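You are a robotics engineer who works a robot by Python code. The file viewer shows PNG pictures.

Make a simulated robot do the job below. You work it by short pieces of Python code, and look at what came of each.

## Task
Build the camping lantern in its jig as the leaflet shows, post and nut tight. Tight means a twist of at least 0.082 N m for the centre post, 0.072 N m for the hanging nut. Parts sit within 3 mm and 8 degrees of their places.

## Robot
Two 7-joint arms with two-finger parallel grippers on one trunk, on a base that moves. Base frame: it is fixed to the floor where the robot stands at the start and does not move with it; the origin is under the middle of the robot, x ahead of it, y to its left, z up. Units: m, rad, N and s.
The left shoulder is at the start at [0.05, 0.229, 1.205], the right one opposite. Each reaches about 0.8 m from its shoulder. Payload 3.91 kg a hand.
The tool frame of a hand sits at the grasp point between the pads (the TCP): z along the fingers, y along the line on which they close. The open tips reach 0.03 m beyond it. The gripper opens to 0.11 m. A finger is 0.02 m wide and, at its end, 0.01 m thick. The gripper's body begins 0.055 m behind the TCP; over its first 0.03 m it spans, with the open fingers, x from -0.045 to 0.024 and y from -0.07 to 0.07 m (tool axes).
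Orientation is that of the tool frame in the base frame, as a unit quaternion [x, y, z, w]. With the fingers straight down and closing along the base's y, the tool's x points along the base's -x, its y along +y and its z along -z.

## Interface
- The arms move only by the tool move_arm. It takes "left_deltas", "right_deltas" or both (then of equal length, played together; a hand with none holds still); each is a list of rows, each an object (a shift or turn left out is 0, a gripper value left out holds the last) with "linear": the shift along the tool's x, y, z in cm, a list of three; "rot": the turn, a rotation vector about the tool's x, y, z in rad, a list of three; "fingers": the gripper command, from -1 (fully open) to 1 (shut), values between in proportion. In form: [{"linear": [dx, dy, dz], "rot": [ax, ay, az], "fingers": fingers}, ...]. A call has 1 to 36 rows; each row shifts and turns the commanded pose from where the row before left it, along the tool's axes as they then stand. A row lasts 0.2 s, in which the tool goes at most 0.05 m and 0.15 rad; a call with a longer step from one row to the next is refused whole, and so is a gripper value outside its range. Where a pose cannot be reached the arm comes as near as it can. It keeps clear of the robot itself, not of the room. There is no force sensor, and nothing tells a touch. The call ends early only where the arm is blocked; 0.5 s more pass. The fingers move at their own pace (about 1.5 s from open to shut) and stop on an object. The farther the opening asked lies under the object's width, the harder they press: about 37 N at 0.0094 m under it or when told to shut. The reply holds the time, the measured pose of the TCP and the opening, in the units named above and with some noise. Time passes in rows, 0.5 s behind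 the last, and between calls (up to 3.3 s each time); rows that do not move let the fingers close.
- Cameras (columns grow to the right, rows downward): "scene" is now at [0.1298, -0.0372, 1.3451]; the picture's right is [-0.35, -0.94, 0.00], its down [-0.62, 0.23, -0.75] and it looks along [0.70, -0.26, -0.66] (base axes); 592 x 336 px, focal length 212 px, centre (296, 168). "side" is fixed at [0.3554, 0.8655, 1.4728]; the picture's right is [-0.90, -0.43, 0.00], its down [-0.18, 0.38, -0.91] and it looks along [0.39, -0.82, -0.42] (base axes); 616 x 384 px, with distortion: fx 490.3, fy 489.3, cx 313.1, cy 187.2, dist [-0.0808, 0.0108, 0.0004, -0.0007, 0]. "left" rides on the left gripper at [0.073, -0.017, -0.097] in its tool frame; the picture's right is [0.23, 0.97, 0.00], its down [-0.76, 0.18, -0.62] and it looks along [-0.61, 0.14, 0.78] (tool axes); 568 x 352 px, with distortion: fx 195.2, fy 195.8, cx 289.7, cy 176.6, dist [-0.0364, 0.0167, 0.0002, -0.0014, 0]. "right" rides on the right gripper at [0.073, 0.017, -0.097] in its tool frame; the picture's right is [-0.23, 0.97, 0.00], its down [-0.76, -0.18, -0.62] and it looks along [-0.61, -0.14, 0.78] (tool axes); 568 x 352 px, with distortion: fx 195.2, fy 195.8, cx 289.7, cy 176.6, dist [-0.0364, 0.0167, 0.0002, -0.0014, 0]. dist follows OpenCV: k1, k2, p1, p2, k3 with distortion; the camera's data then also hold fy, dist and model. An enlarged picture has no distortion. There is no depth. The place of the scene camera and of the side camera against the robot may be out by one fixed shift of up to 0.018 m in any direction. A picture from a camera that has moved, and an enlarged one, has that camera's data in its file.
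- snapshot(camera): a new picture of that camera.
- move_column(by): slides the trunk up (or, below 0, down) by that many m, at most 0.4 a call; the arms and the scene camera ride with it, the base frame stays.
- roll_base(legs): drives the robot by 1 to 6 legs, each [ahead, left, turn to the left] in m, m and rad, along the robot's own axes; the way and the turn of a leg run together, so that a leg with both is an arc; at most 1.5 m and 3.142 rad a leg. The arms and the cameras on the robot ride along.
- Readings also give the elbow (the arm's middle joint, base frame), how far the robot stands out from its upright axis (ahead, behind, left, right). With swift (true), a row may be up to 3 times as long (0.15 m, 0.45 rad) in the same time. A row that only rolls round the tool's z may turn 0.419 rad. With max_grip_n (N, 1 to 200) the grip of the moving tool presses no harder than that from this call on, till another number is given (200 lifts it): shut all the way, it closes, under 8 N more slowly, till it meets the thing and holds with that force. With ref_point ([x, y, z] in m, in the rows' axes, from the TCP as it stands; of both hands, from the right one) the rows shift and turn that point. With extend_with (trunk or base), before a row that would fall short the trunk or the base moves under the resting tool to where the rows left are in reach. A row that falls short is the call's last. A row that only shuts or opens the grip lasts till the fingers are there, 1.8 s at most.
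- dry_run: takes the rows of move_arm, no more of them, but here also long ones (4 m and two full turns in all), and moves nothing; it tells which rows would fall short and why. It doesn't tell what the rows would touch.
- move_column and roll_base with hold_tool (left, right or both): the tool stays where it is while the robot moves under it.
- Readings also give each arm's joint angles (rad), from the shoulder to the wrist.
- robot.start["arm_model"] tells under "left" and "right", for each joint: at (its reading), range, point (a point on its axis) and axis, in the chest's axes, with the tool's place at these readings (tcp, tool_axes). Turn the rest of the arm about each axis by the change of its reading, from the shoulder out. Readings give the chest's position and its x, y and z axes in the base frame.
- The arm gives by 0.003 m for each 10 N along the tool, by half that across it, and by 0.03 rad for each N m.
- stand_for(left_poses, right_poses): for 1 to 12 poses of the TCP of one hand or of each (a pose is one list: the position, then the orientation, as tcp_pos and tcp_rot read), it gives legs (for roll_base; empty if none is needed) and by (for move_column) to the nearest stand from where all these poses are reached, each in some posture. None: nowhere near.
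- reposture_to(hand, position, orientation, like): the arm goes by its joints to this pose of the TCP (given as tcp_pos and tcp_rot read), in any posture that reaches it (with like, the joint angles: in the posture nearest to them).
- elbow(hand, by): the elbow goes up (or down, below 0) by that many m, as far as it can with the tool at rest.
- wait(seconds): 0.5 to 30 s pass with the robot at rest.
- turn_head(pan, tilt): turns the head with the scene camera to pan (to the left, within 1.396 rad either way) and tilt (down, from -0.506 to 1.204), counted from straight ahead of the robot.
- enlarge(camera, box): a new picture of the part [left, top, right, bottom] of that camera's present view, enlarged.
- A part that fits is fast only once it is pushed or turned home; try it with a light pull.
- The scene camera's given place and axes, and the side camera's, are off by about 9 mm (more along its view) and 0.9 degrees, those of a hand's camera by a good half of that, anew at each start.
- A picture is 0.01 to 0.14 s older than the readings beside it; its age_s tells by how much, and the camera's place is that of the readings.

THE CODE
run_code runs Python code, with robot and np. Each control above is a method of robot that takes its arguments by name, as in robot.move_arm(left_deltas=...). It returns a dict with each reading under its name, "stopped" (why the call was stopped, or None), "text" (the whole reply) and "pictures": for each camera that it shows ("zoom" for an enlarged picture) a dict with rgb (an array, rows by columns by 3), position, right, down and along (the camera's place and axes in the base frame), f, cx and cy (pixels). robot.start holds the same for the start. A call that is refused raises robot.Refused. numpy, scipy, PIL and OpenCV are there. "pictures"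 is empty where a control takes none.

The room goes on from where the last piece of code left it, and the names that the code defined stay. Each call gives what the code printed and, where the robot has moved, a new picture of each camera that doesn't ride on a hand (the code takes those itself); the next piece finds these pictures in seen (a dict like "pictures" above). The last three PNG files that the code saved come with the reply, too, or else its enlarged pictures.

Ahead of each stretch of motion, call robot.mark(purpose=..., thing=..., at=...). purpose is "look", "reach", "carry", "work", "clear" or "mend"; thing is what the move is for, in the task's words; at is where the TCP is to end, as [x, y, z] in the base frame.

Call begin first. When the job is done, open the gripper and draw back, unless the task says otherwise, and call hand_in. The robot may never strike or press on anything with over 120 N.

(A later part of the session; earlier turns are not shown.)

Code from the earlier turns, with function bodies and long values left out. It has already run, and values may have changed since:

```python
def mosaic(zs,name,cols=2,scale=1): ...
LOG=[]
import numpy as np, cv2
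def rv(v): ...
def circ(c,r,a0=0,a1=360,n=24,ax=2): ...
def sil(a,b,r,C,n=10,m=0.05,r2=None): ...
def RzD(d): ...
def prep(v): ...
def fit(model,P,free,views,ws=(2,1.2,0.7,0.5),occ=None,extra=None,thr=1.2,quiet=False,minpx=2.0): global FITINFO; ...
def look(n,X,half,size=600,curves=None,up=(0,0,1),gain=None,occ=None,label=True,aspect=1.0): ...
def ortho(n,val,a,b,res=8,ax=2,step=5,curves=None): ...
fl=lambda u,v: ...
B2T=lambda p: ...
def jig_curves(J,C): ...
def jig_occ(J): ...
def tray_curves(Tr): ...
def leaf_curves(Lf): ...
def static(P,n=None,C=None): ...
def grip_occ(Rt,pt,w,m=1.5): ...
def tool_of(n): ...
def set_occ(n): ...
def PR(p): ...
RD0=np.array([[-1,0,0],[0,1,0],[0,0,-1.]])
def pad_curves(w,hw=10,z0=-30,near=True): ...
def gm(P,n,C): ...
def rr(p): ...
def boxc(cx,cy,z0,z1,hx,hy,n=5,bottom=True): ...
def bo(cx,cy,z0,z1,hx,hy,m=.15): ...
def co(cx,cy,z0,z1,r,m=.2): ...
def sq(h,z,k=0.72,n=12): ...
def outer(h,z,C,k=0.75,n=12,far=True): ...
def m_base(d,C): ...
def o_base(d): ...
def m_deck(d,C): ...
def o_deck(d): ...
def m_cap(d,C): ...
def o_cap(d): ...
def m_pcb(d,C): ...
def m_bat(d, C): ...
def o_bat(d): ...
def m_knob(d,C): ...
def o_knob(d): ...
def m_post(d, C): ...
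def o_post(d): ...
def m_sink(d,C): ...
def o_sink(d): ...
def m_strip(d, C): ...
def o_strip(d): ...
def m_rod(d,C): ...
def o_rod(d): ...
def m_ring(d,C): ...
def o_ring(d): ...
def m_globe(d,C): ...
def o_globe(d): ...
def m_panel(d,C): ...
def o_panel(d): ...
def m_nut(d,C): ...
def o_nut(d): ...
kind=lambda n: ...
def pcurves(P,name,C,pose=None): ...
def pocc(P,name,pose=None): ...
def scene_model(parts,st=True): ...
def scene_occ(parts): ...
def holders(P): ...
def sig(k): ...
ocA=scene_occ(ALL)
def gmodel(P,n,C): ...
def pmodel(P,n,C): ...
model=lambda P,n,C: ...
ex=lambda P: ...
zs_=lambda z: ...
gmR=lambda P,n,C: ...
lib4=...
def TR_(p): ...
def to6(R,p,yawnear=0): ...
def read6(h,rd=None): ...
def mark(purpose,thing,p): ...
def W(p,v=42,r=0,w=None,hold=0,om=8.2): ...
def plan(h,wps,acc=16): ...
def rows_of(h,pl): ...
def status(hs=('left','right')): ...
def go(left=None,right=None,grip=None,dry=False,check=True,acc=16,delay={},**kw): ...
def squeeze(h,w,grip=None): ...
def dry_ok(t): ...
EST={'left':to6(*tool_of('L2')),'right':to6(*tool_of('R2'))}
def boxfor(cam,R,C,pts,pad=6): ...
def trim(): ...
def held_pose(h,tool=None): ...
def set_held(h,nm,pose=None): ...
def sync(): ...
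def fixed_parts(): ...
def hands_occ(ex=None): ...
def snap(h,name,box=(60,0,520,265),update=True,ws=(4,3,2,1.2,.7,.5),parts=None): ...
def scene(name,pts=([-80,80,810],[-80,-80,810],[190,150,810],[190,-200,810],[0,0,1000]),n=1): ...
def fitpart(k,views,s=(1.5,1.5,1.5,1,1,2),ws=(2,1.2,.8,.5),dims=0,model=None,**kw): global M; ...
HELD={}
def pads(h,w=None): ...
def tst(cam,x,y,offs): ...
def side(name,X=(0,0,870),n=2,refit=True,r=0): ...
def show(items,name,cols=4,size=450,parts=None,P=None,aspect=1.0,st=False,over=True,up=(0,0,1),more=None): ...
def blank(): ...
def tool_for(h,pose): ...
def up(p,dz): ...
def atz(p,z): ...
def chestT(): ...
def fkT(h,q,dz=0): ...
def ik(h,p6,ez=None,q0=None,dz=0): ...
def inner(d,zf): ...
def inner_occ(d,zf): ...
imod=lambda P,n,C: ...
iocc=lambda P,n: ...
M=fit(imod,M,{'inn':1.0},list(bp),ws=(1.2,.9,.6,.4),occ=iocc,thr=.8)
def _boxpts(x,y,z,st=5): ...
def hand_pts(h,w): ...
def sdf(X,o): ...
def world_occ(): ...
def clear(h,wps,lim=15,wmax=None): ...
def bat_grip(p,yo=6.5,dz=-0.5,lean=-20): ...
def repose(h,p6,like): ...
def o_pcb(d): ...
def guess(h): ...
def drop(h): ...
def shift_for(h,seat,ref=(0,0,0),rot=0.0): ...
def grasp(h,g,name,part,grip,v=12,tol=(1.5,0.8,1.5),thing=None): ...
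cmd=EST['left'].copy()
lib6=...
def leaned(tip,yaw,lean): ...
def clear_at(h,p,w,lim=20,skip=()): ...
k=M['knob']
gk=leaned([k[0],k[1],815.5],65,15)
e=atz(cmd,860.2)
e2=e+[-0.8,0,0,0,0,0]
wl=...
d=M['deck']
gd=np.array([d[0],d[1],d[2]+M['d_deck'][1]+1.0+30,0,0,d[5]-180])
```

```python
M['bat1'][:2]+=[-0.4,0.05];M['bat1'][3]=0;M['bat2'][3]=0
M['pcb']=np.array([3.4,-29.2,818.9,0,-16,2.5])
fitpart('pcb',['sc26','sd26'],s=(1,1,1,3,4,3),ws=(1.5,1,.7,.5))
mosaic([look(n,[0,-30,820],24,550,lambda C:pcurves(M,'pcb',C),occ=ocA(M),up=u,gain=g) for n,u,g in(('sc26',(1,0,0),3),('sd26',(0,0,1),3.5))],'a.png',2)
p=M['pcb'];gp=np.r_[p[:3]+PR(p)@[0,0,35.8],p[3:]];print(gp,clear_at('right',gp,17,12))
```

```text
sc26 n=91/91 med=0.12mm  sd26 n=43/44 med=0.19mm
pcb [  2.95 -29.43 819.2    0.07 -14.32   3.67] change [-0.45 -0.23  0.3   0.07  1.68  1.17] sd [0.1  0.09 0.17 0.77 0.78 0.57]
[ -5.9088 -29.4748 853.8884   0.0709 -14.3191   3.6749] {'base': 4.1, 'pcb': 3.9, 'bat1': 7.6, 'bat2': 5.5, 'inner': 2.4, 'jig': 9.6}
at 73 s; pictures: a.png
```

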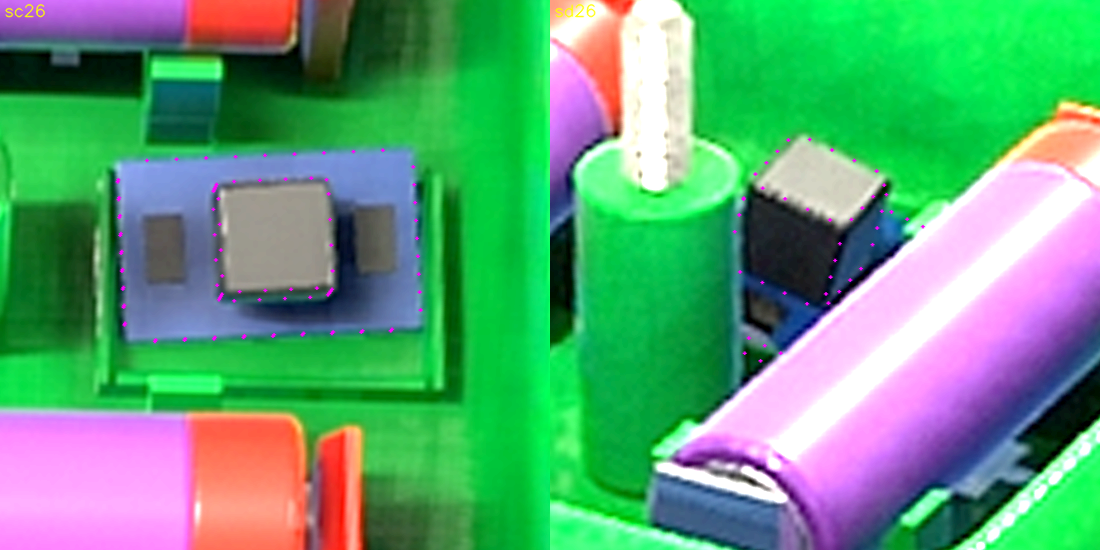

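```python
mark('mend','circuit board',gp)
e=EST['right'].copy();axp=PR(p)@[0,0,1.];alo=lambda g,d_:np.r_[g[:3]+axp*d_,g[3:]]
wr=[W(atz(e,900),v=25,r=25),W(alo(gp,70),r=25,w=17),W(alo(gp,22),v=15)]
clear('right',wr);go(right=wr)
snap('right','R27');fitpart('pcb',['R27','sc26','sd26'],s=(1,1,1,2,2,2),ws=(1,.7,.5))
show([('R27','pcb',40)],'a.png',1,600)
```

```text
right 13 rows; clearances (mm,row): {'deck': (7.1, 1), 'base': (4.1, 13), 'bat2': (7.4, 13), 'inner': (10.5, 13)}
right est [-11.35 -29.5  875.2    0.07 -14.32   3.67] read-est [-0.6 -0.2 -1.1  0.1  0.1  0.1] w 0.0167 q [1.152, 0.361, -1.756, 2.094, -2.32, 1.545, -1.412] elb [ -14. -324. 1091.]
t 75.7 trunk [-0.43, 0.073]
R27 n=664/683 med=0.11mm
R27 tool [-11.64 -29.52 875.1    0.1  -14.06   3.8 ] vs dead reckoning [-0.29 -0.02 -0.11  0.02  0.26  0.13] sd [0.2  0.43 0.18 0.03 0.02 0.04]
R27 n=62/63 med=0.16mm  sc26 n=91/91 med=0.12mm  sd26 n=43/44 med=0.22mm
pcb [  2.89 -29.42 819.34   0.08 -14.28   3.56] change [-0.06  0.01  0.13  0.01  0.04 -0.11] sd [0.09 0.06 0.14 0.53 0.6  0.46]
at 76 s; pictures: scene, side, a.png
```

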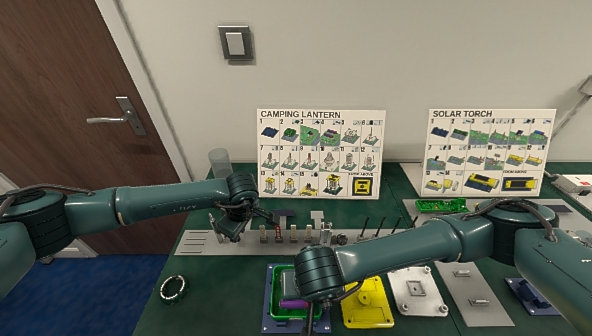

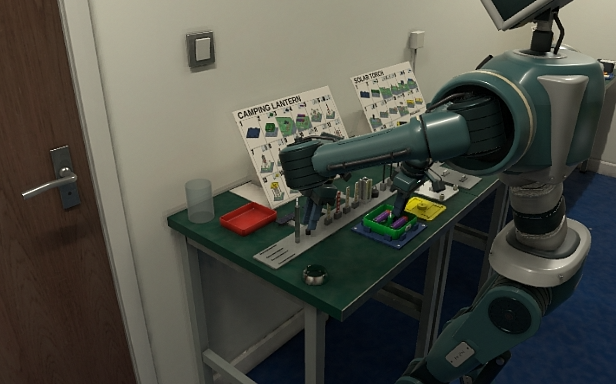

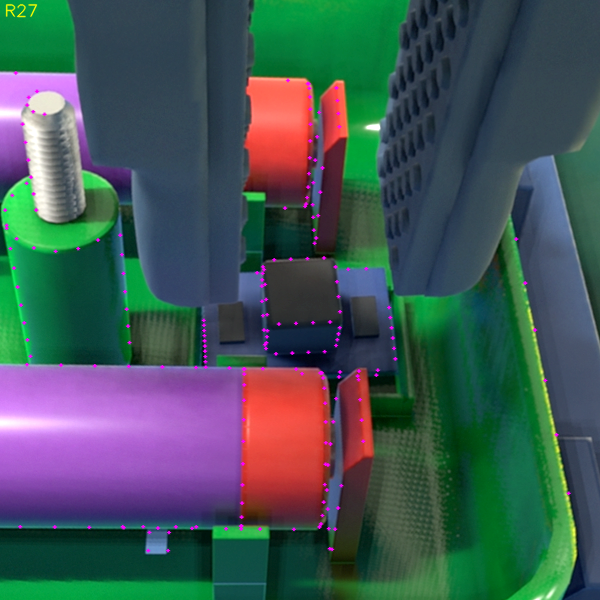

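```python
p=M['pcb'];gp=np.r_[p[:3]+PR(p)@[0,0,35.3],p[3:]]
grasp('right',gp,'R28','pcb',20,v=9)
b=M['base'];seat=np.r_[b[:3]+PR(b)@[0,-30.05,4.05],0,0,b[5]-360];tg=tool_for('right',seat)
e=EST['right'].copy();wr=[W(up(e,2.5),v=3,r=1),W(up(tg,5.5),v=6,om=5)]
clear('right',wr,lim=6);go(right=wr)
snap('right','R29');side('sd29',(0,0,850));fitpart('base',['R29'],s=(.3,.3,0,0,0,.3));fitpart('pcb',['R29','sd29'],s=(.6,.3,.6,1,1,1),ws=(.8,.6,.4),thr=.7);set_held('right','pcb')
show([('R29','pcb',25),('sd29','pcb',30)],'a.png',2,550)
```

```text
right est [ -5.82 -29.46 853.55   0.08 -14.28   3.56] read-est [ 1.5  0.  -0.   0.   0.2 -0.1] w 0.0167 q [1.124, 0.36, -1.782, 2.035, -2.356, 1.496, -1.426] elb [ -15. -325. 1085.]
t 76.8 trunk [-0.425, 0.078]
R28 n=571/582 med=0.11mm
R28 tool [ -5.16 -29.78 853.64   0.   -14.05   3.42] vs dead reckoning [ 0.66 -0.31  0.1  -0.08  0.22 -0.14] sd [0.22 0.49 0.22 0.03 0.02 0.04]
tip error in tool axes [-0.55 -0.38  0.07]
right width 0.0089 t 77.5
in hand pcb origin in tool [ 0.5   0.39 35.23] tilt of its axis in tool (deg) [ 0.23 -0.06] yaw-rel 0.14
right 5 rows; clearances (mm,row): {'inner': (1.8, 1), 'held-base': (3.3, 1), 'held-inner': (0.7, 1)}
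right est [  0.33 -30.06 857.28  -0.06   0.23  -0.04] read-est [ 0.3  0.7 -0.8  0.2  0.1  0.4] w 0.0089 q [1.127, 0.367, -1.676, 1.904, -2.046, 1.466, -1.567] elb [ -14. -327. 1089.]
t 79.1 trunk [-0.431, 0.072]
R29 n=494/498 med=0.10mm
R29 tool [ -0.03 -28.85 857.21   0.06   0.36   0.21] vs dead reckoning [-0.36  1.21 -0.07  0.12  0.13  0.25] sd [0.32 0.84 0.21 0.02 0.02 0.04]
sd29 n=838/852 med=0.18mm
sd29 [ 0.14 -0.11 -0.    0.02 -0.15 -0.04]
R29 n=108/110 med=0.09mm
base [ -0.22   0.32 812.5    0.     0.   360.07] change [ 0.13 -0.02  0.    0.    0.   -0.02] sd [0.07 0.03 0.08]
R29 n=16/17 med=0.04mm  sd29 n=10/11 med=0.29mm
pcb [ -0.7  -28.41 822.04   0.11   0.11   0.15] change [ 0.06  0.01  0.06 -0.02 -0.02 -0.19] sd [0.2  0.29 0.33 0.89 0.91 0.8 ]
in hand pcb origin in tool [ 0.44  0.4  35.17] tilt of its axis in tool (deg) [ 0.25 -0.04] yaw-rel -0.06
at 79 s; pictures: scene, side, a.png
```

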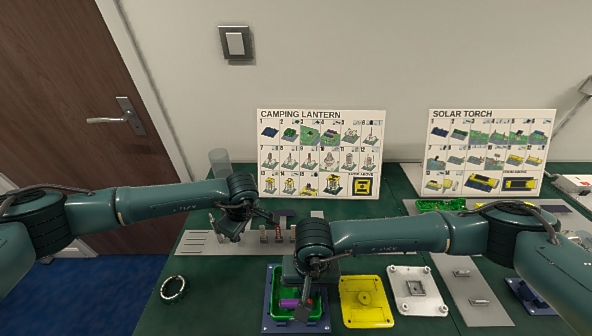

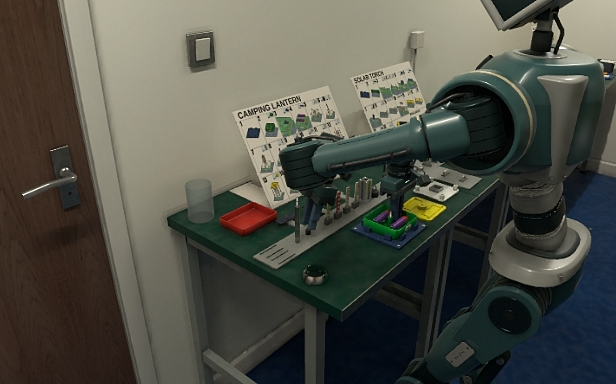

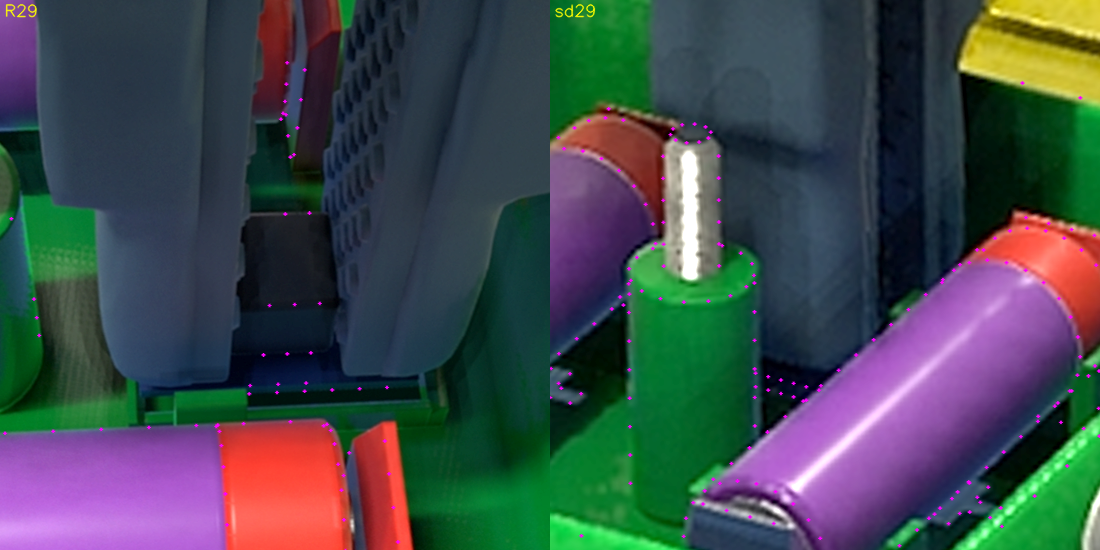

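```python
nm,Rr,pr=HELD['right'];pr[1]=-0.1;sync()
b=M['base'];seat=np.r_[b[:3]+PR(b)@[0,-30.05,4.05],0,0,b[5]-360];tg=shift_for('right',seat);tg[:2]=EST['right'][:2]+0.8*(tg[:2]-EST['right'][:2]);print(tg-EST['right'])
go(right=[W(up(tg,4.8),v=2),W(up(tg,-1.2),v=3)]);cmd=EST['right'].copy()
snap('right','R30',update=False);M['pcb']=held_pose('right',tool_of('R30'));print(M['pcb'],seat)
show([('R30','pcb',25)],'a.png',1,500,over=False)
```

```text
[ 0.4065 -0.6531 -5.4919  0.      0.      0.    ]
right est [  0.38 -29.51 850.52   0.06   0.36   0.21] read-est [ 1.2 -0.7  1.8  0.  -0.1  0.2] w 0.0089 q [1.121, 0.37, -1.682, 1.895, -2.054, 1.456, -1.574] elb [ -16. -328. 1086.]
t 80.0 trunk [-0.431, 0.072]
R30 n=482/488 med=0.11mm
R30 tool [  0.55 -30.   852.19  -0.04   0.26   0.24] vs dead reckoning [ 0.17 -0.5   1.67 -0.11 -0.1   0.03] sd [0.35 0.92 0.22 0.03 0.02 0.05]
[ -0.0543 -30.1326 817.0209   0.0005   0.0063   0.1786] [ -0.1861 -29.7316 816.55     0.       0.       0.0682]
at 80 s; pictures: scene, side, a.png
```

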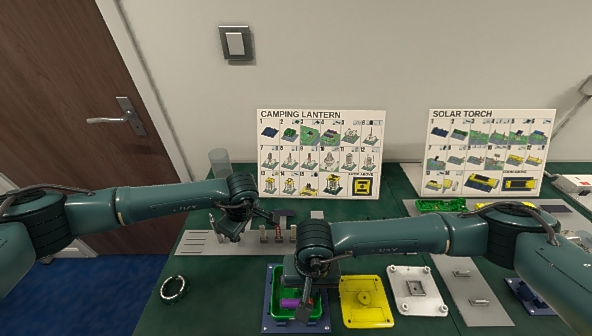

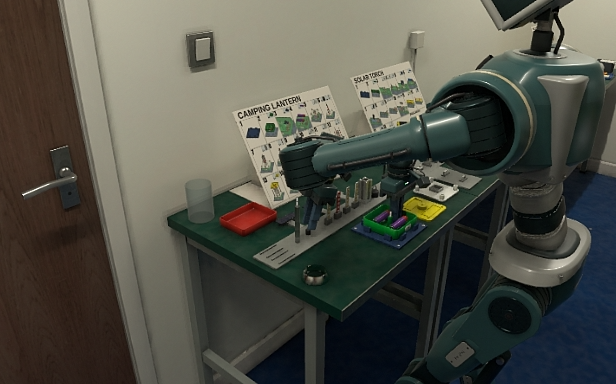

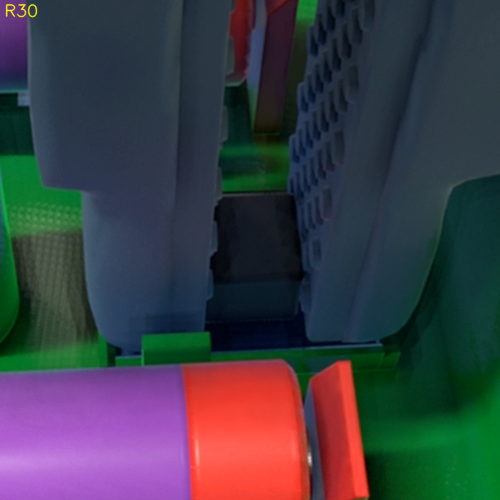

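```python
lib4=lib4.replace("'linear':[float(x) for x in R.T@(q[:3]-p[:3])/10],'rot':[float(x) for x in Rot.from_matrix(R.T@TR_(q)).as_rotvec()]","'linear':[round(float(x),6) for x in R.T@(q[:3]-p[:3])/10],'rot':[round(float(x),7) for x in Rot.from_matrix(R.T@TR_(q)).as_rotvec()]");open('vlib4.py','w').write(lib4);exec(lib4)
HELD.pop('right');M['pcb']=seat.copy()
mark('clear','circuit board',up(cmd,50))
e=cmd.copy();d=M['deck'];gd=np.array([d[0],d[1],d[2]+M['d_deck'][1]+0.6+30,0,0,d[5]-180])
wr=[W(e,w=15),W(atz(e,905),v=20,r=20),W(atz(gd,905),r=25,w=46),W(up(gd,16),v=20)]
clear('right',wr,lim=8);go(right=wr)
mark('reach','deck',gd)
snap('right','R31');fitpart('deck',['R31'],s=(1.5,1.5,0,0,0,2))
scene('sc31');side('sd31',(0,0,850));fitpart('base',['sc31','sd31'],s=(.3,.3,0,0,0,.3));fitpart('pcb',['sc31','sd31'],s=(.5,.5,1,2,2,1),ws=(.8,.5))
show([('sc31','base',70),('sd31','base',70)],'a.png',3,550)
```

```text
right 13 rows; clearances (mm,row): {'base': (4.0, 1), 'pcb': (2.3, 1), 'bat1': (7.1, 1), 'inner': (0.9, 1), 'jig': (7.9, 1)}
right est [   9.95 -289.4   860.16    0.      0.     -2.08] read-est [ 0.6 -1.5  0.8 -0.1 -0.1 -0.2] w 0.0459 q [1.114, 1.19, -1.642, 2.098, -1.986, 1.239, -2.121] elb [-162. -515. 1156.]
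t 83.1 trunk [-0.431, 0.072]
R31 n=274/279 med=0.10mm
R31 tool [   9.19 -290.95  860.73   -0.1    -0.32   -2.33] vs dead reckoning [-0.76 -1.55  0.58 -0.1  -0.32 -0.25] sd [0.69 0.87 0.45 0.04 0.04 0.08]
R31 n=164/166 med=0.08mm
deck [   9.95 -289.43  804.56    0.      0.    177.96] change [ 0.01 -0.03  0.    0.    0.    0.04] sd [0.03 0.04 0.05]
sc31 n=1242/1260 med=0.17mm
sc31 {'cam_sc31': array([-1.3472, -2.6415, -0.7471, -0.1469,  0.0976,  1.3006])}
sd31 n=976/990 med=0.18mm
sd31 [-0.15 -0.2   0.28 -0.17  0.04  0.01]
sc31 n=140/143 med=0.15mm  sd31 n=145/145 med=0.30mm
base [ -0.09   0.17 812.5    0.     0.   360.17] change [ 0.14 -0.15  0.    0.    0.    0.1 ] sd [0.05 0.05 0.1 ]
sc31 n=91/91 med=0.15mm  sd31 n=38/38 med=0.16mm
pcb [  0.05 -30.06 816.91   0.45  -0.18   0.29] change [ 0.24 -0.33  0.36  0.45 -0.18  0.22] sd [0.11 0.08 0.17 0.72 0.75 0.51]
at 83 s; pictures: scene, side, a.png
```

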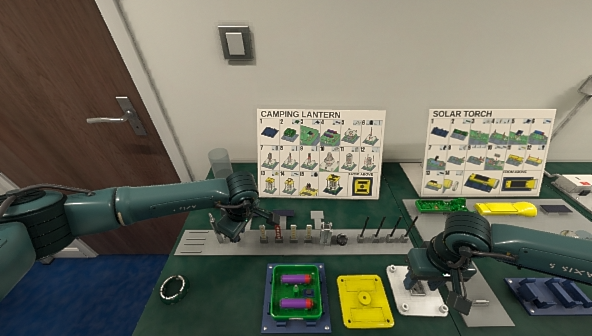

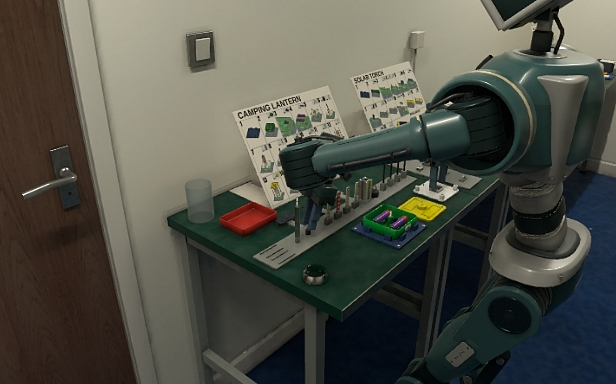

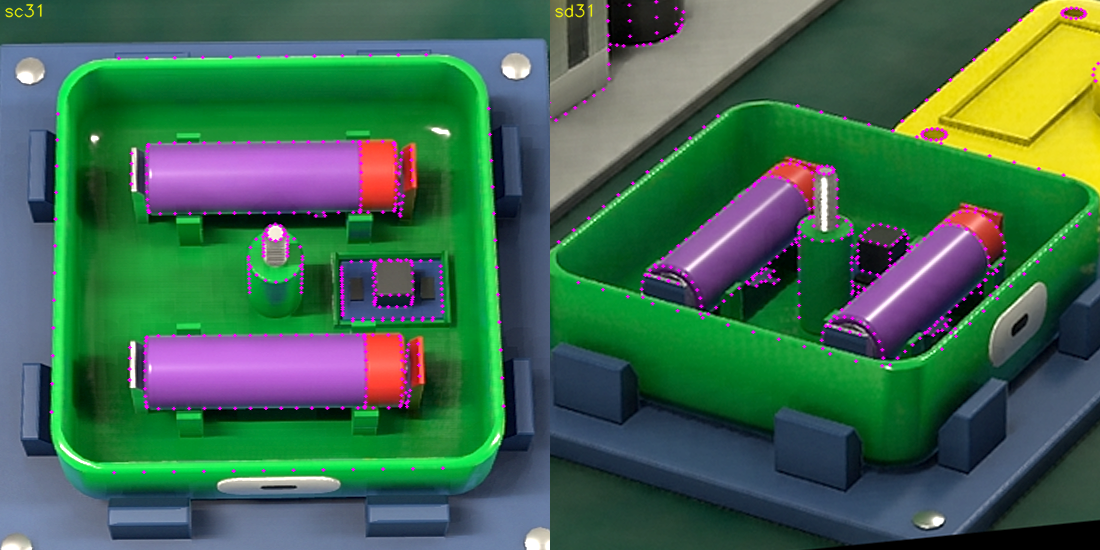

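```python
M['pcb'][2:5]=[816.6,0,0]
d=M['deck'];gd=np.array([d[0],d[1],d[2]+M['d_deck'][1]+0.5+30,0,0,d[5]-180])
grasp('right',gd,'R32','deck',30)
b=M['base'];seat=np.r_[b[:2],839.3,0,0,b[5]-360];tg=tool_for('right',seat);print(tg)
mark('carry','deck',tg)
e=EST['right'].copy();wr=[W(up(e,40),v=22,r=18),W([8,-170,tg[2]+32,0,0,-75],r=40),W(up(tg,30),r=8),W(up(tg,19.5),v=9)]
c_=clear('right',wr,lim=15);go(right=wr)
snap('right','R33');side('sd33',(0,0,850));fitpart('deck',['R33','sd33'],s=(.6,.6,.6,.5,.5,.5),ws=(1.2,.8,.5));set_held('right','deck');fitpart('base',['R33','sd33'],s=(.3,.3,0,0,0,.3))
show([('R33','deck',80),('sd33','deck',90)],'a.png',2,600)
```

```text
right est [   9.95 -289.43  844.06    0.      0.     -2.04] read-est [-0.4  1.4  0.2  0.  -0.1  0.2] w 0.0459 q [1.087, 1.171, -1.648, 2.075, -2.012, 1.216, -2.121] elb [-160. -511. 1143.]
t 83.8 trunk [-0.425, 0.078]
R32 n=236/236 med=0.10mm
R32 tool [   9.17 -288.79  844.23   -0.13   -0.2    -1.83] vs dead reckoning [-0.78  0.63  0.18 -0.13 -0.2   0.21] sd [0.96 1.15 0.63 0.04 0.04 0.07]
tip error in tool axes [ 0.72  0.56 -0.18]
right width 0.032 t 84.8
in hand deck origin in tool [-0.66 -0.52 39.68] tilt of its axis in tool (deg) [-0.2  -0.12] yaw-rel 179.79
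[   0.7172   -0.4349  878.9739    0.1216    0.2014 -179.6201]
right 26 rows; clearances (mm,row): {'held-base': (7.9, 26)}
right est [   0.72   -0.43  898.47    0.12    0.2  -179.62] read-est [ 2.  -1.3  0.4  0.4  0.1 -0.1] w 0.032 q [0.983, 0.272, -1.388, 1.906, -2.101, 1.747, 1.524] elb [ -24. -298. 1043.]
t 90.3 trunk [-0.425, 0.078]
R33 n=277/286 med=0.13mm
R33 tool [   3.69   -1.47  899.01    0.46    0.28 -179.84] vs dead reckoning [ 2.97 -1.03  0.53  0.33  0.08 -0.22] sd [0.33 0.87 0.25 0.05 0.06 0.07]
sd33 n=685/697 med=0.17mm
sd33 [ 0.1  -0.07  0.16 -0.05 -0.1  -0.05]
R33 n=150/151 med=0.09mm  sd33 n=173/173 med=0.14mm
deck [  2.93  -1.17 859.36   0.29   0.11   0.07] change [ 0.09 -0.54  0.02 -0.04  0.03  0.12] sd [0.04 0.03 0.05 0.07 0.07 0.04]
in hand deck origin in tool [-0.57  0.02 39.65] tilt of its axis in tool (deg) [-0.17 -0.17] yaw-rel 179.91
R33 n=12/12 med=0.01mm  sd33 n=68/72 med=0.20mm
base [  0.32   0.25 812.5    0.     0.   360.12] change [ 0.4   0.08  0.    0.    0.   -0.05] sd [0.05 0.16 0.12]
at 90 s; pictures: scene, side, a.png
```

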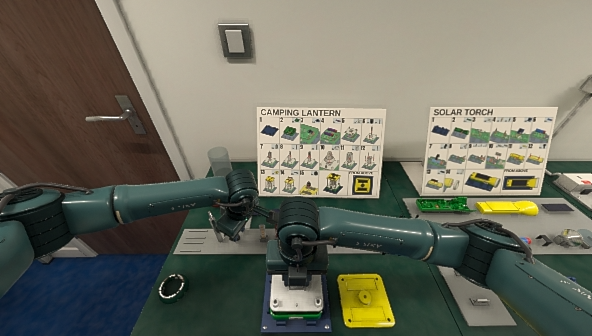

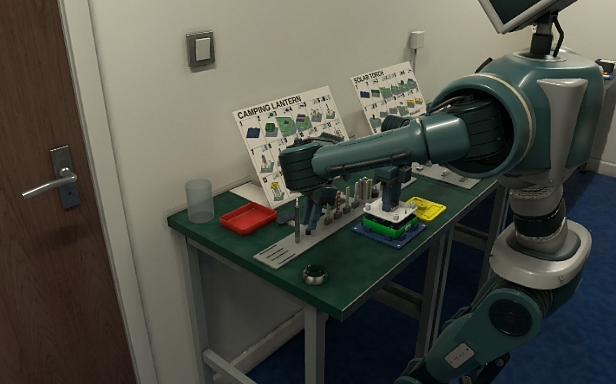

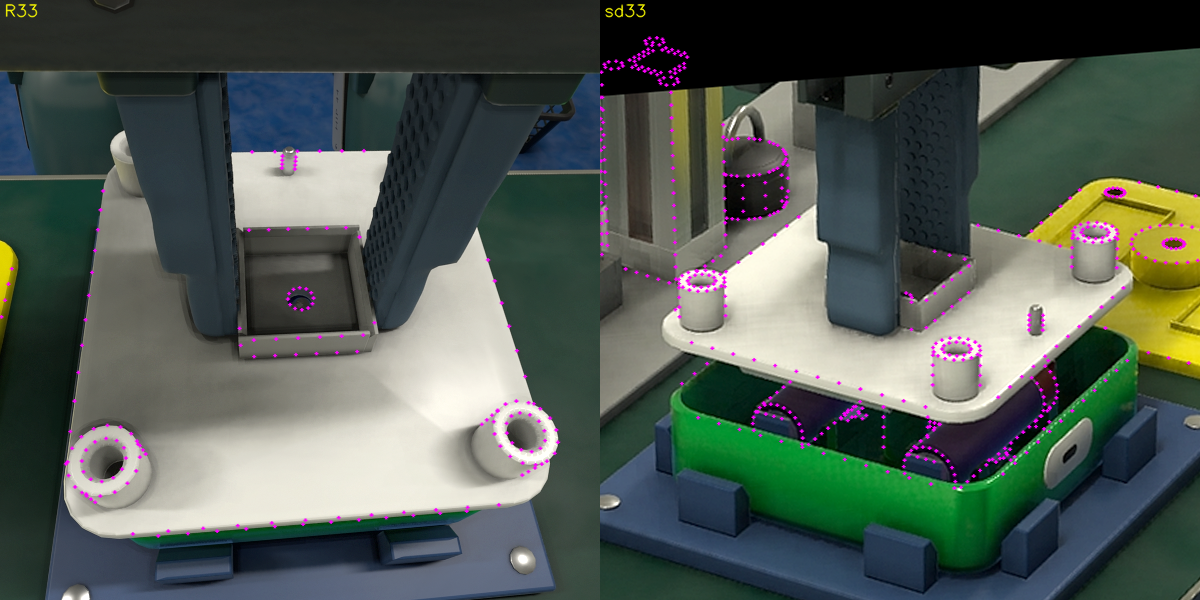

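```python
M['base'][:2]=[-0.2,0.3];M['base'][5]=360.1
lib6+=r'''
def trim_to(h,seat,ref=(0,0,0),dz=-1.0,gain=0.8,rot=0.0,v=4):
    t=shift_for(h,seat,ref,rot);e=EST[h];t0=e.copy();t0[3:]=t[3:];nm,Rr,pr=HELD[h];q=pr+Rr@np.array(ref,float)
    t0[:3]=e[:3]+TR_(e)@q-TR_(t0)@q;t[:2]=t0[:2]+gain*(t[:2]-t0[:2]);t[2]=t0[2]+dz;return t
def err_of(h,seat,ref=(0,0,0)):
    p=held_pose(h);seat=np.array(seat,float);ref=np.array(ref,float);d=np.r_[p[:3]+PR(p)@ref-seat[:3]-PR(seat)@ref,p[3:]-seat[3:]];print('part - seat',d.round(2));return d
'''
open('vlib6.py','w').write(lib6);exec(lib6)
b=M['base'];seat=np.r_[b[:2],839.3,0,0,b[5]-360];err_of('right',seat)
go(right=[W(trim_to('right',seat,dz=-1.5,gain=0.85),v=4)])
snap('right','R34');side('sd34',(0,0,850));fitpart('deck',['R34','sd34'],s=(.6,.6,.6,.5,.5,.5),ws=(1.2,.8,.5));err_of('right',seat)
blank()
```

```text
part - seat [ 3.13 -1.47 20.06  0.29  0.11 -0.03]
right est [   1.03   -0.22  897.51    0.46    0.28 -179.84] read-est [-1.2  1.2  0.1  0.1  0.   0.2] w 0.032 q [0.977, 0.269, -1.393, 1.909, -2.108, 1.745, 1.529] elb [ -27. -297. 1041.]
t 90.9 trunk [-0.425, 0.078]
R34 n=276/282 med=0.11mm
R34 tool [   0.42    0.14  897.17    0.53    0.19 -179.74] vs dead reckoning [-0.61  0.35 -0.34  0.08 -0.09  0.1 ] sd [0.33 0.85 0.24 0.05 0.06 0.06]
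sd34 n=668/683 med=0.16mm
sd34 [ 0.17 -0.02  0.12 -0.02 -0.14 -0.04]
R34 n=150/151 med=0.09mm  sd34 n=174/174 med=0.14mm
deck [ -0.28   0.48 857.51   0.28   0.07   0.16] change [-0.01 -0.   -0.02 -0.09  0.04 -0.  ] sd [0.04 0.03 0.05 0.07 0.07 0.04]
part - seat [-0.08  0.18 18.22  0.37  0.02  0.07]
at 91 s; pictures: scene, side, a.png
```

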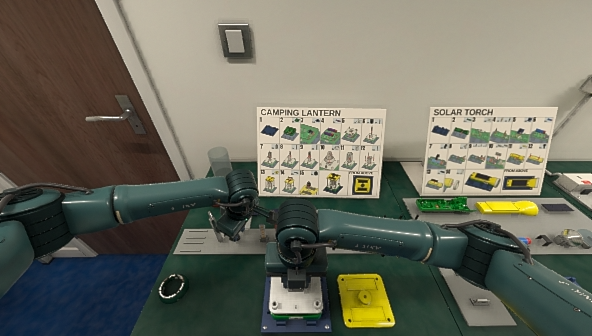

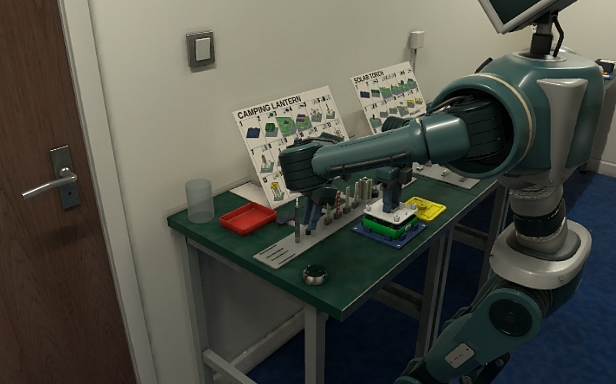

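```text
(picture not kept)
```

```python
tg=shift_for('right',seat);tg[:2]=EST['right'][:2]
go(right=[W(up(tg,13),v=3,r=1),W(up(tg,-3),v=5)]);cmd=EST['right'].copy()
snap('right','R35',update=False);side('sd35',(0,0,850));M['deck']=held_pose('right',tool_of('R35'));fitpart('deck',['R35','sd35'],s=(.6,.6,.6,.5,.5,.5),ws=(1.2,.8,.5))
show([('R35','deck',80),('sd35','deck',90)],'a.png',2,600,over=False)
```

```text
right est [   0.42    0.14  875.95    0.53    0.19 -179.74] read-est [-0.2  0.4  2.9 -0.3  0.1  0.1] w 0.032 q [0.955, 0.267, -1.421, 1.878, -2.142, 1.712, 1.515] elb [ -33. -298. 1037.]
t 92.0 trunk [-0.425, 0.078]
R35 n=323/364 med=0.13mm
R35 tool [   0.43    0.57  879.46    0.32    0.12 -179.78] vs dead reckoning [ 0.01  0.43  3.51 -0.21 -0.07 -0.04] sd [0.35 0.72 0.27 0.03 0.04 0.06]
sd35 n=533/558 med=0.14mm
sd35 [ 0.06 -0.11  0.06 -0.02 -0.1  -0.06]
R35 n=146/148 med=0.07mm  sd35 n=172/174 med=0.14mm
deck [ -0.21   0.77 839.78   0.01  -0.04   0.12] change [ 0.01 -0.   -0.03 -0.15  0.01 -0.01] sd [0.04 0.03 0.05 0.07 0.07 0.04]
at 92 s; pictures: scene, side, a.png
```

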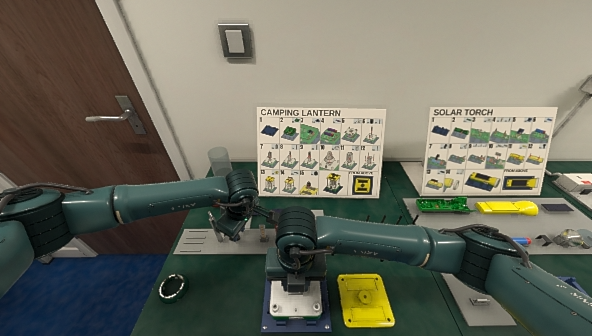

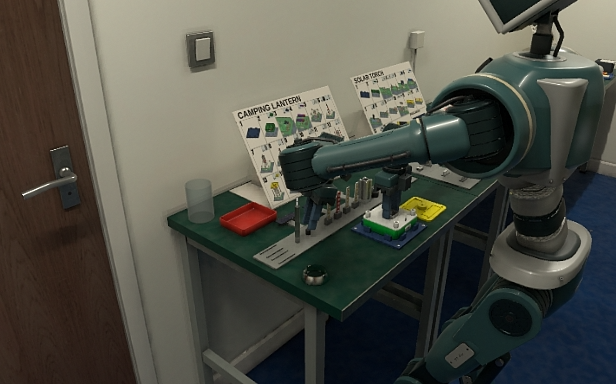

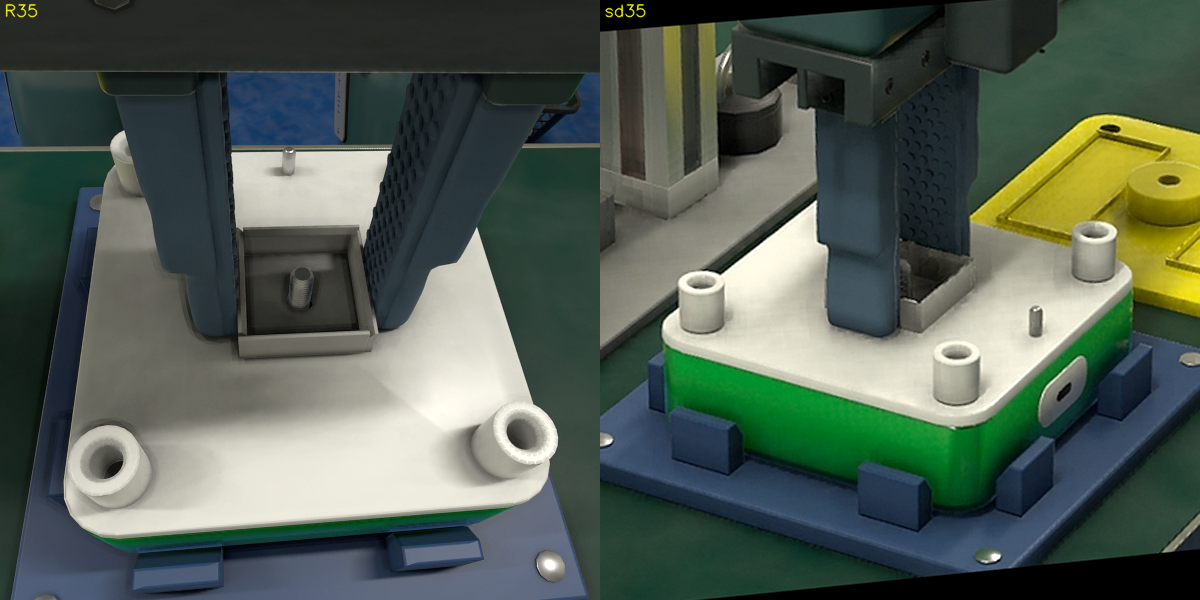

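```python
HELD.pop('right');M['deck'][3:5]=0
s_=M['sink'];gs=np.array([s_[0],s_[1],s_[2]+M['d_sink'][1]-15+30,0,0,s_[5]-180]);print(gs)
e=atz(cmd,879.0)
mark('clear','deck',up(e,60))
wr=[W(e,v=5),W(e,w=42),W(atz(e,935),v=22,r=20),W(atz(gs,945),r=15),W(up(gs,22),v=15)]
clear('right',wr)
go(right=wr)
snap('right','R36');fitpart('sink',['R36'],s=(1,1,0,0,0,2))
snap('left','L36');fitpart('knob',['L36'],s=(1,1,0,0,0,0))
scene('sc36');side('sd36',(0,0,850));fitpart('deck',['sc36','sd36'],s=(.5,.5,.5,0,0,.5),ws=(1,.7,.5))
k=M['knob'];gk=leaned([k[0],k[1],815.5],65,15)
mark('reach','knob',gk)
grasp('left',gk,'L37','knob',30,v=9)
show([('sc36','deck',75),('R36','sink',50),('L37','knob',30)],'a.png',3,500)
```

```text
[ 139.7244  -83.3189  897.4407    0.        0.     -183.9486]
right 12 rows; clearances (mm,row): {'base': (10.6, 1), 'deck': (-0.5, 1), 'bat1': (13.7, 2), 'bat2': (14.8, 2), 'strip4': (9.2, 12), 'sink': (13.2, 12)}
right est [ 139.72  -83.32  919.44    0.      0.   -183.95] read-est [-0.3  1.1  0.1 -0.1  0.1 -0.1] w 0.0419 q [1.152, 0.414, -1.319, 1.581, -1.953, 1.646, 1.169] elb [ -15. -341. 1093.]
t 95.0 trunk [-0.425, 0.078]
R36 n=805/863 med=0.13mm
R36 tool [ 140.03  -83.77  919.03   -0.09    0.05 -184.09] vs dead reckoning [ 0.3  -0.45 -0.41 -0.09  0.05 -0.14] sd [0.16 0.31 0.13 0.02 0.03 0.05]
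R36 n=132/133 med=0.11mm
sink [139.64 -83.27 810.17   0.     0.    -3.98] change [-0.08  0.05  0.    0.    0.   -0.03] sd [0.06 0.04 0.16]
L36 n=342/356 med=0.08mm
L36 tool [142.63 158.96 862.77  13.66  -6.33  65.08] vs dead reckoning [-0.   -0.12  0.11  0.    0.01  0.02] sd [0.61 0.34 0.23 0.03 0.04 0.06]
L36 n=38/38 med=0.11mm
knob [145.76 167.38 810.17   0.     0.     0.  ] change [ 0.06 -0.    0.    0.    0.    0.  ] sd [0.07 0.11]
sc36 n=1129/1150 med=0.17mm
sc36 {'cam_sc36': array([-2.136 ,  0.6265, -1.1725,  0.2301,  0.1073, -1.1941])}
sd36 n=841/852 med=0.17mm
sd36 [-0.28 -0.14 -0.02  0.08 -0.17 -0.27]
sc36 n=238/239 med=0.12mm  sd36 n=235/235 med=0.10mm
deck [ -0.05   0.18 839.66   0.     0.     0.08] change [ 0.16 -0.59 -0.11  0.    0.   -0.04] sd [0.04 0.04 0.06 0.04]
left est [142.48 160.34 844.48  13.59  -6.34  65.  ] read-est [-1.4  0.1  0.4 -0.  -0.1 -0. ] w 0.0237 q [1.197, 0.546, -1.642, 1.609, -2.112, 1.494, -0.853] elb [ -25.  368. 1108.]
t 96.0 trunk [-0.425, 0.078]
L37 n=314/332 med=0.08mm
L37 tool [142.74 160.21 844.7   13.72  -6.34  65.08] vs dead reckoning [ 0.26 -0.14  0.22  0.13 -0.    0.08] sd [0.64 0.41 0.28 0.03 0.05 0.06]
tip error in tool axes [-0.09 -0.28 -0.22]
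left width 0.0126 t 96.8
in hand knob origin in tool [ 1.5   0.27 35.37] tilt of its axis in tool (deg) [-14.94   0.03] yaw-rel -65.08
at 97 s; pictures: scene, side, a.png
```

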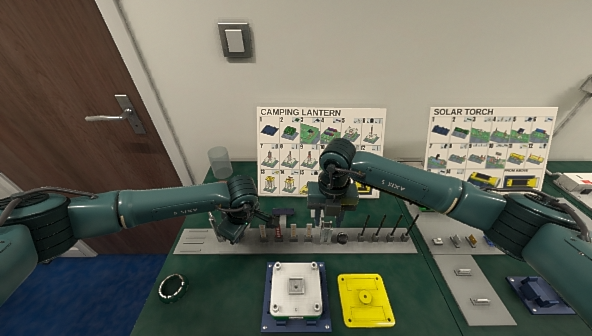

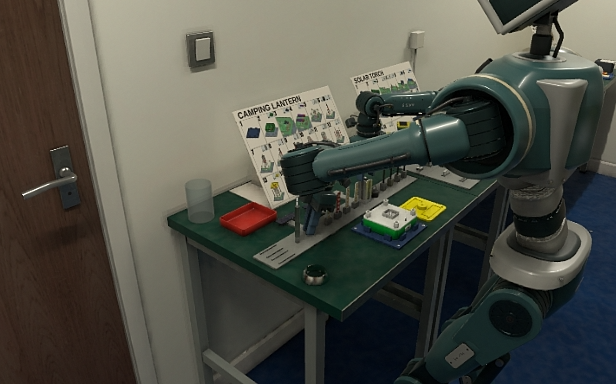

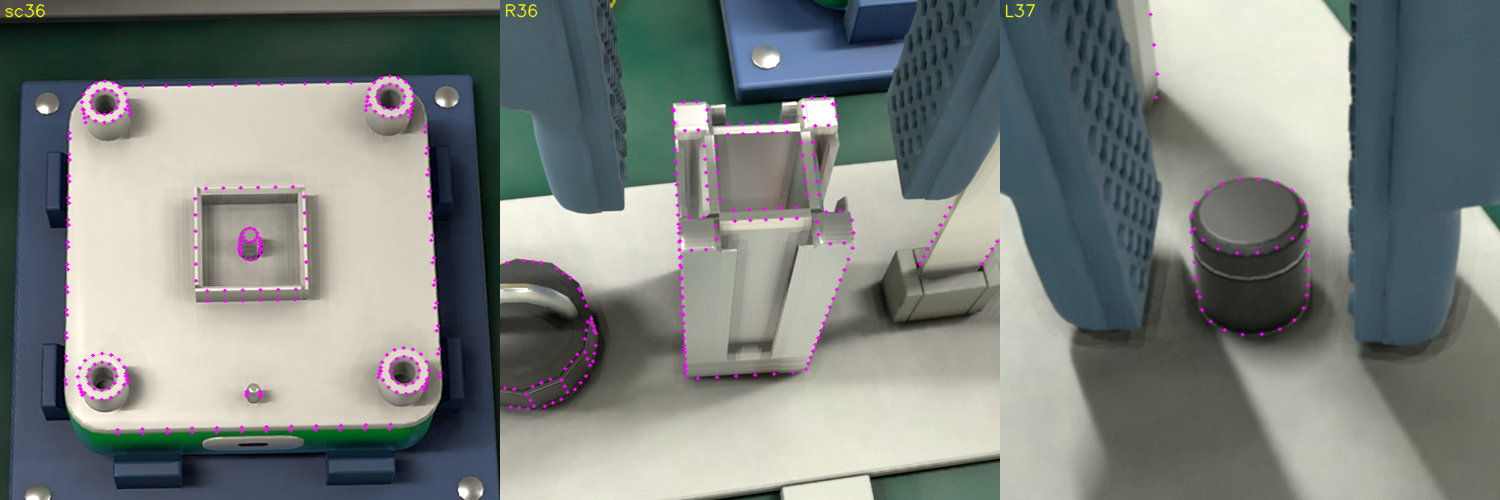

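```python
nm,Rr,pr=HELD['left'];pr[1]=0.1
M['pin']=np.array([-46.,0,2,9.5,1.2])
def pinm(P,n,C):
    d=P['deck'];c0=d[:3]+PR(d)@[P['pin'][0],P['pin'][1],P['d_deck'][1]];r,h,rt=P['pin'][2:]
    return sil(c0,c0+[0,0,h-1.2],r,C,8)+[circ(c0+[0,0,h],rt,n=10),circ(c0,r,n=12)]
pocc_=lambda P,n:[co(*(P['deck'][:2]+P['pin'][:2]),848,848.6+P['pin'][3]-1,2)]
M=fit(pinm,M,{'pin':[.5,.5,.3,1,.3]},['sc36','sd36'],ws=(1,.7,.5),occ=pocc_);print(M['pin'],FITINFO['sd'])
d=M['deck'];seat=np.r_[d[:3]+PR(d)@[M['pin'][0],M['pin'][1],M['d_deck'][1]],0,0,0];tg=tool_for('left',seat);print(seat,tg)
mark('carry','knob',tg)
e=EST['left'].copy();wl=[W(up(e,55),v=22,r=20),W(up(tg,50),r=20),W(up(tg,13),v=14)]
c_=clear('left',wl,lim=15)
if min(v[0] for v in c_.values())>2:
    go(left=wl)
    snap('left','L38');side('sd38',(0,0,850));fitpart('knob',['L38','sd38'],s=(.6,.6,.6,1,1,0),ws=(1,.7,.5));set_held('left','knob');err_of('left',seat)
    mosaic([look(n,seat[:3]+[0,0,14],24,550,lambda C:pcurves(M,'knob',C)+pinm(M,n,C),occ=ocA(M)+pocc_(M,n)) for n in('L38','sd38')],'a.png',2)
```

```text
sc36 n=33/33 med=0.11mm  sd36 n=33/33 med=0.09mm
[-45.9781  -0.0359   1.9559   8.8827   1.315 ] {'pin': array([0.1033, 0.0928, 0.074 , 0.2242, 0.1164])}
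[-46.028    0.0811 848.6587   0.       0.       0.    ] [-49.1965  -7.0236 883.1921  13.7225  -6.3393  65.0838]
left 13 rows; clearances (mm,row): {'post': (13.8, 1), 'tray': (12.5, 1), 'held-tray': (9.9, 1), 'held-deck': (13.6, 13)}
left est [-49.2   -7.02 896.19  13.72  -6.34  65.08] read-est [-2.   0.2 -1.6 -0.2 -0.1 -0.1] w 0.0125 q [1.361, 0.075, -1.852, 1.979, -1.897, 1.653, -0.04] elb [  24.  230. 1138.]
t 99.8 trunk [-0.425, 0.078]
L38 n=712/719 med=0.12mm
L38 tool [-50.36  -5.78 895.37  13.66  -6.46  64.93] vs dead reckoning [-1.17  1.24 -0.82 -0.06 -0.13 -0.15] sd [0.46 0.27 0.19 0.03 0.03 0.05]
sd38 n=766/775 med=0.14mm
sd38 [-0.09 -0.11  0.02 -0.07  0.03 -0.07]
L38 n=15/15 med=0.06mm  sd38 n=16/16 med=0.12mm
knob [-47.24   1.14 861.16   0.46  -0.11  -0.16] change [-0.12 -0.15  0.32  0.51 -0.02  0.  ] sd [0.15 0.2  0.14 0.72 0.76]
in hand knob origin in tool [ 1.59  0.14 35.01] tilt of its axis in tool (deg) [-14.49  -0.17] yaw-rel -65.10
part - seat [-1.21  1.06 12.5   0.46 -0.11 -0.16]
at 100 s; pictures: scene, side, a.png
```

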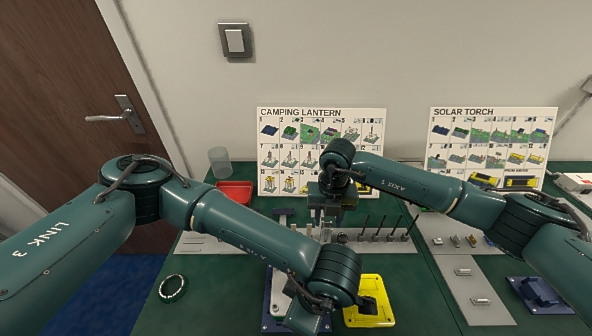

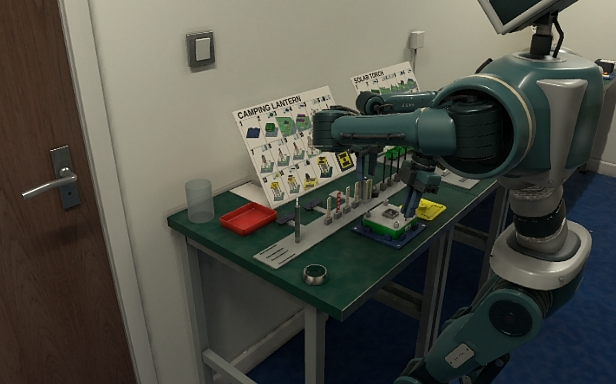

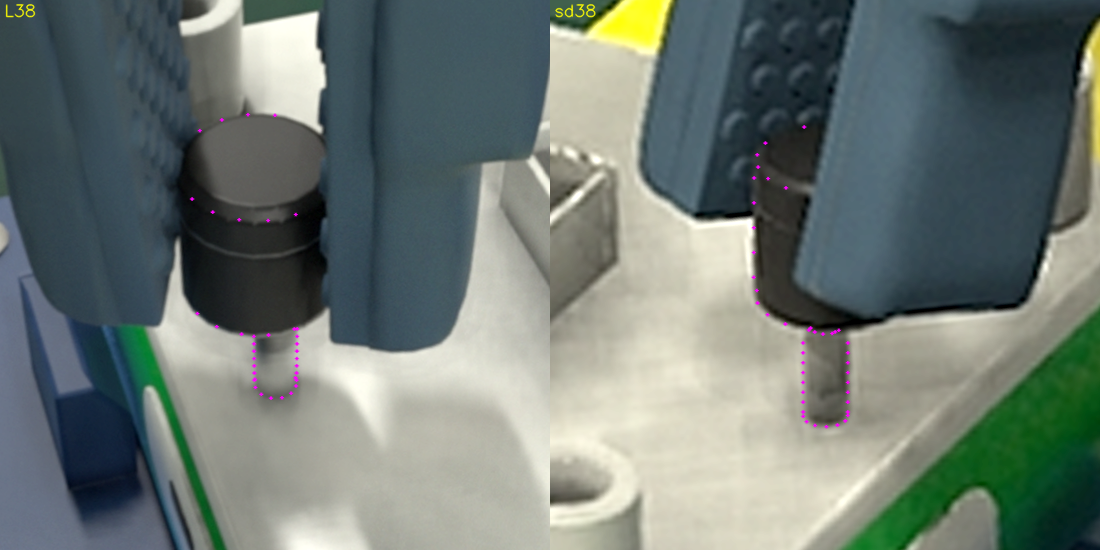

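```python
lib6+=r'''
def align(h,seat,name,ref=(0,0,0),tol=0.35,dz=-0.8,n=3,gain=0.8,rot=0.0):
    for i in range(n):
        d=err_of(h,seat,ref)
        if np.hypot(d[0],d[1])<=tol and not(i==0 and np.any(rot)): return True
        go(**{h:[W(trim_to(h,seat,ref,dz if i<2 else 0,gain if i==0 else 0.65,rot if i==0 else 0),v=4)]});snap(h,name+'abc'[i])
    d=err_of(h,seat,ref);return np.hypot(d[0],d[1])<=tol*1.5
def lower(h,seat,over,name,v=4,slow=3):
    tg=EST[h].copy();tg[2]=shift_for(h,seat)[2];e=EST[h]
    go(**{h:[W(up(e,-min(slow*2,e[2]-tg[2]-.5)),v=slow,r=1),W(up(tg,-over),v=v,hold=1 if over>3 else 0)]});snap(h,name,update=False)
    nm=HELD[h][0];M[nm]=held_pose(h,tool_of(name));print(nm,'now - seat',(M[nm]-seat).round(2));return EST[h].copy()
'''
open('vlib6.py','w').write(lib6);exec(lib6)
if align('left',seat,'L39',tol=0.45):
    mark('work','knob',shift_for('left',seat))
    cmd=lower('left',seat,4.0,'L40',v=3)
    side('sd40',(0,0,850),refit=False);M['knob']=held_pose('left',tool_of('L40'))
    mosaic([look(n,seat[:3]+[0,0,8],24,500) for n in('L40','sd40')],'a.png',2)
```

```text
part - seat [-1.21  1.06 12.5   0.46 -0.11 -0.16]
left est [-49.39  -6.62 894.57  13.66  -6.46  64.93] read-est [-0.2  0.4 -0.1 -0.1 -0.   0. ] w 0.0125 q [1.36, 0.073, -1.854, 1.972, -1.899, 1.649, -0.044] elb [  24.  230. 1138.]
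t 100.2 trunk [-0.425, 0.078]
L39a n=708/722 med=0.11mm
L39a tool [-49.23  -6.6  894.35  13.67  -6.43  64.96] vs dead reckoning [ 0.16  0.03 -0.23  0.01  0.04  0.03] sd [0.43 0.26 0.19 0.03 0.03 0.05]
part - seat [-0.1   0.24 11.48  0.47 -0.08 -0.13]
left est [-49.23  -6.6  878.87  13.67  -6.43  64.96] read-est [-1.1 -0.   4.6  0.  -0.2  0. ] w 0.0125 q [1.34, 0.066, -1.878, 1.953, -1.925, 1.634, -0.045] elb [  22.  226. 1132.]
t 101.7 trunk [-0.425, 0.078]
L40 n=591/599 med=0.10mm
L40 tool [-49.74  -6.8  882.59  13.8   -6.53  64.99] vs dead reckoning [-0.51 -0.2   3.72  0.13 -0.1   0.03] sd [0.55 0.28 0.21 0.03 0.03 0.05]
knob now - seat [-0.55  0.12 -0.25  0.6  -0.18 -0.11]
at 102 s; pictures: scene, side, a.png
```

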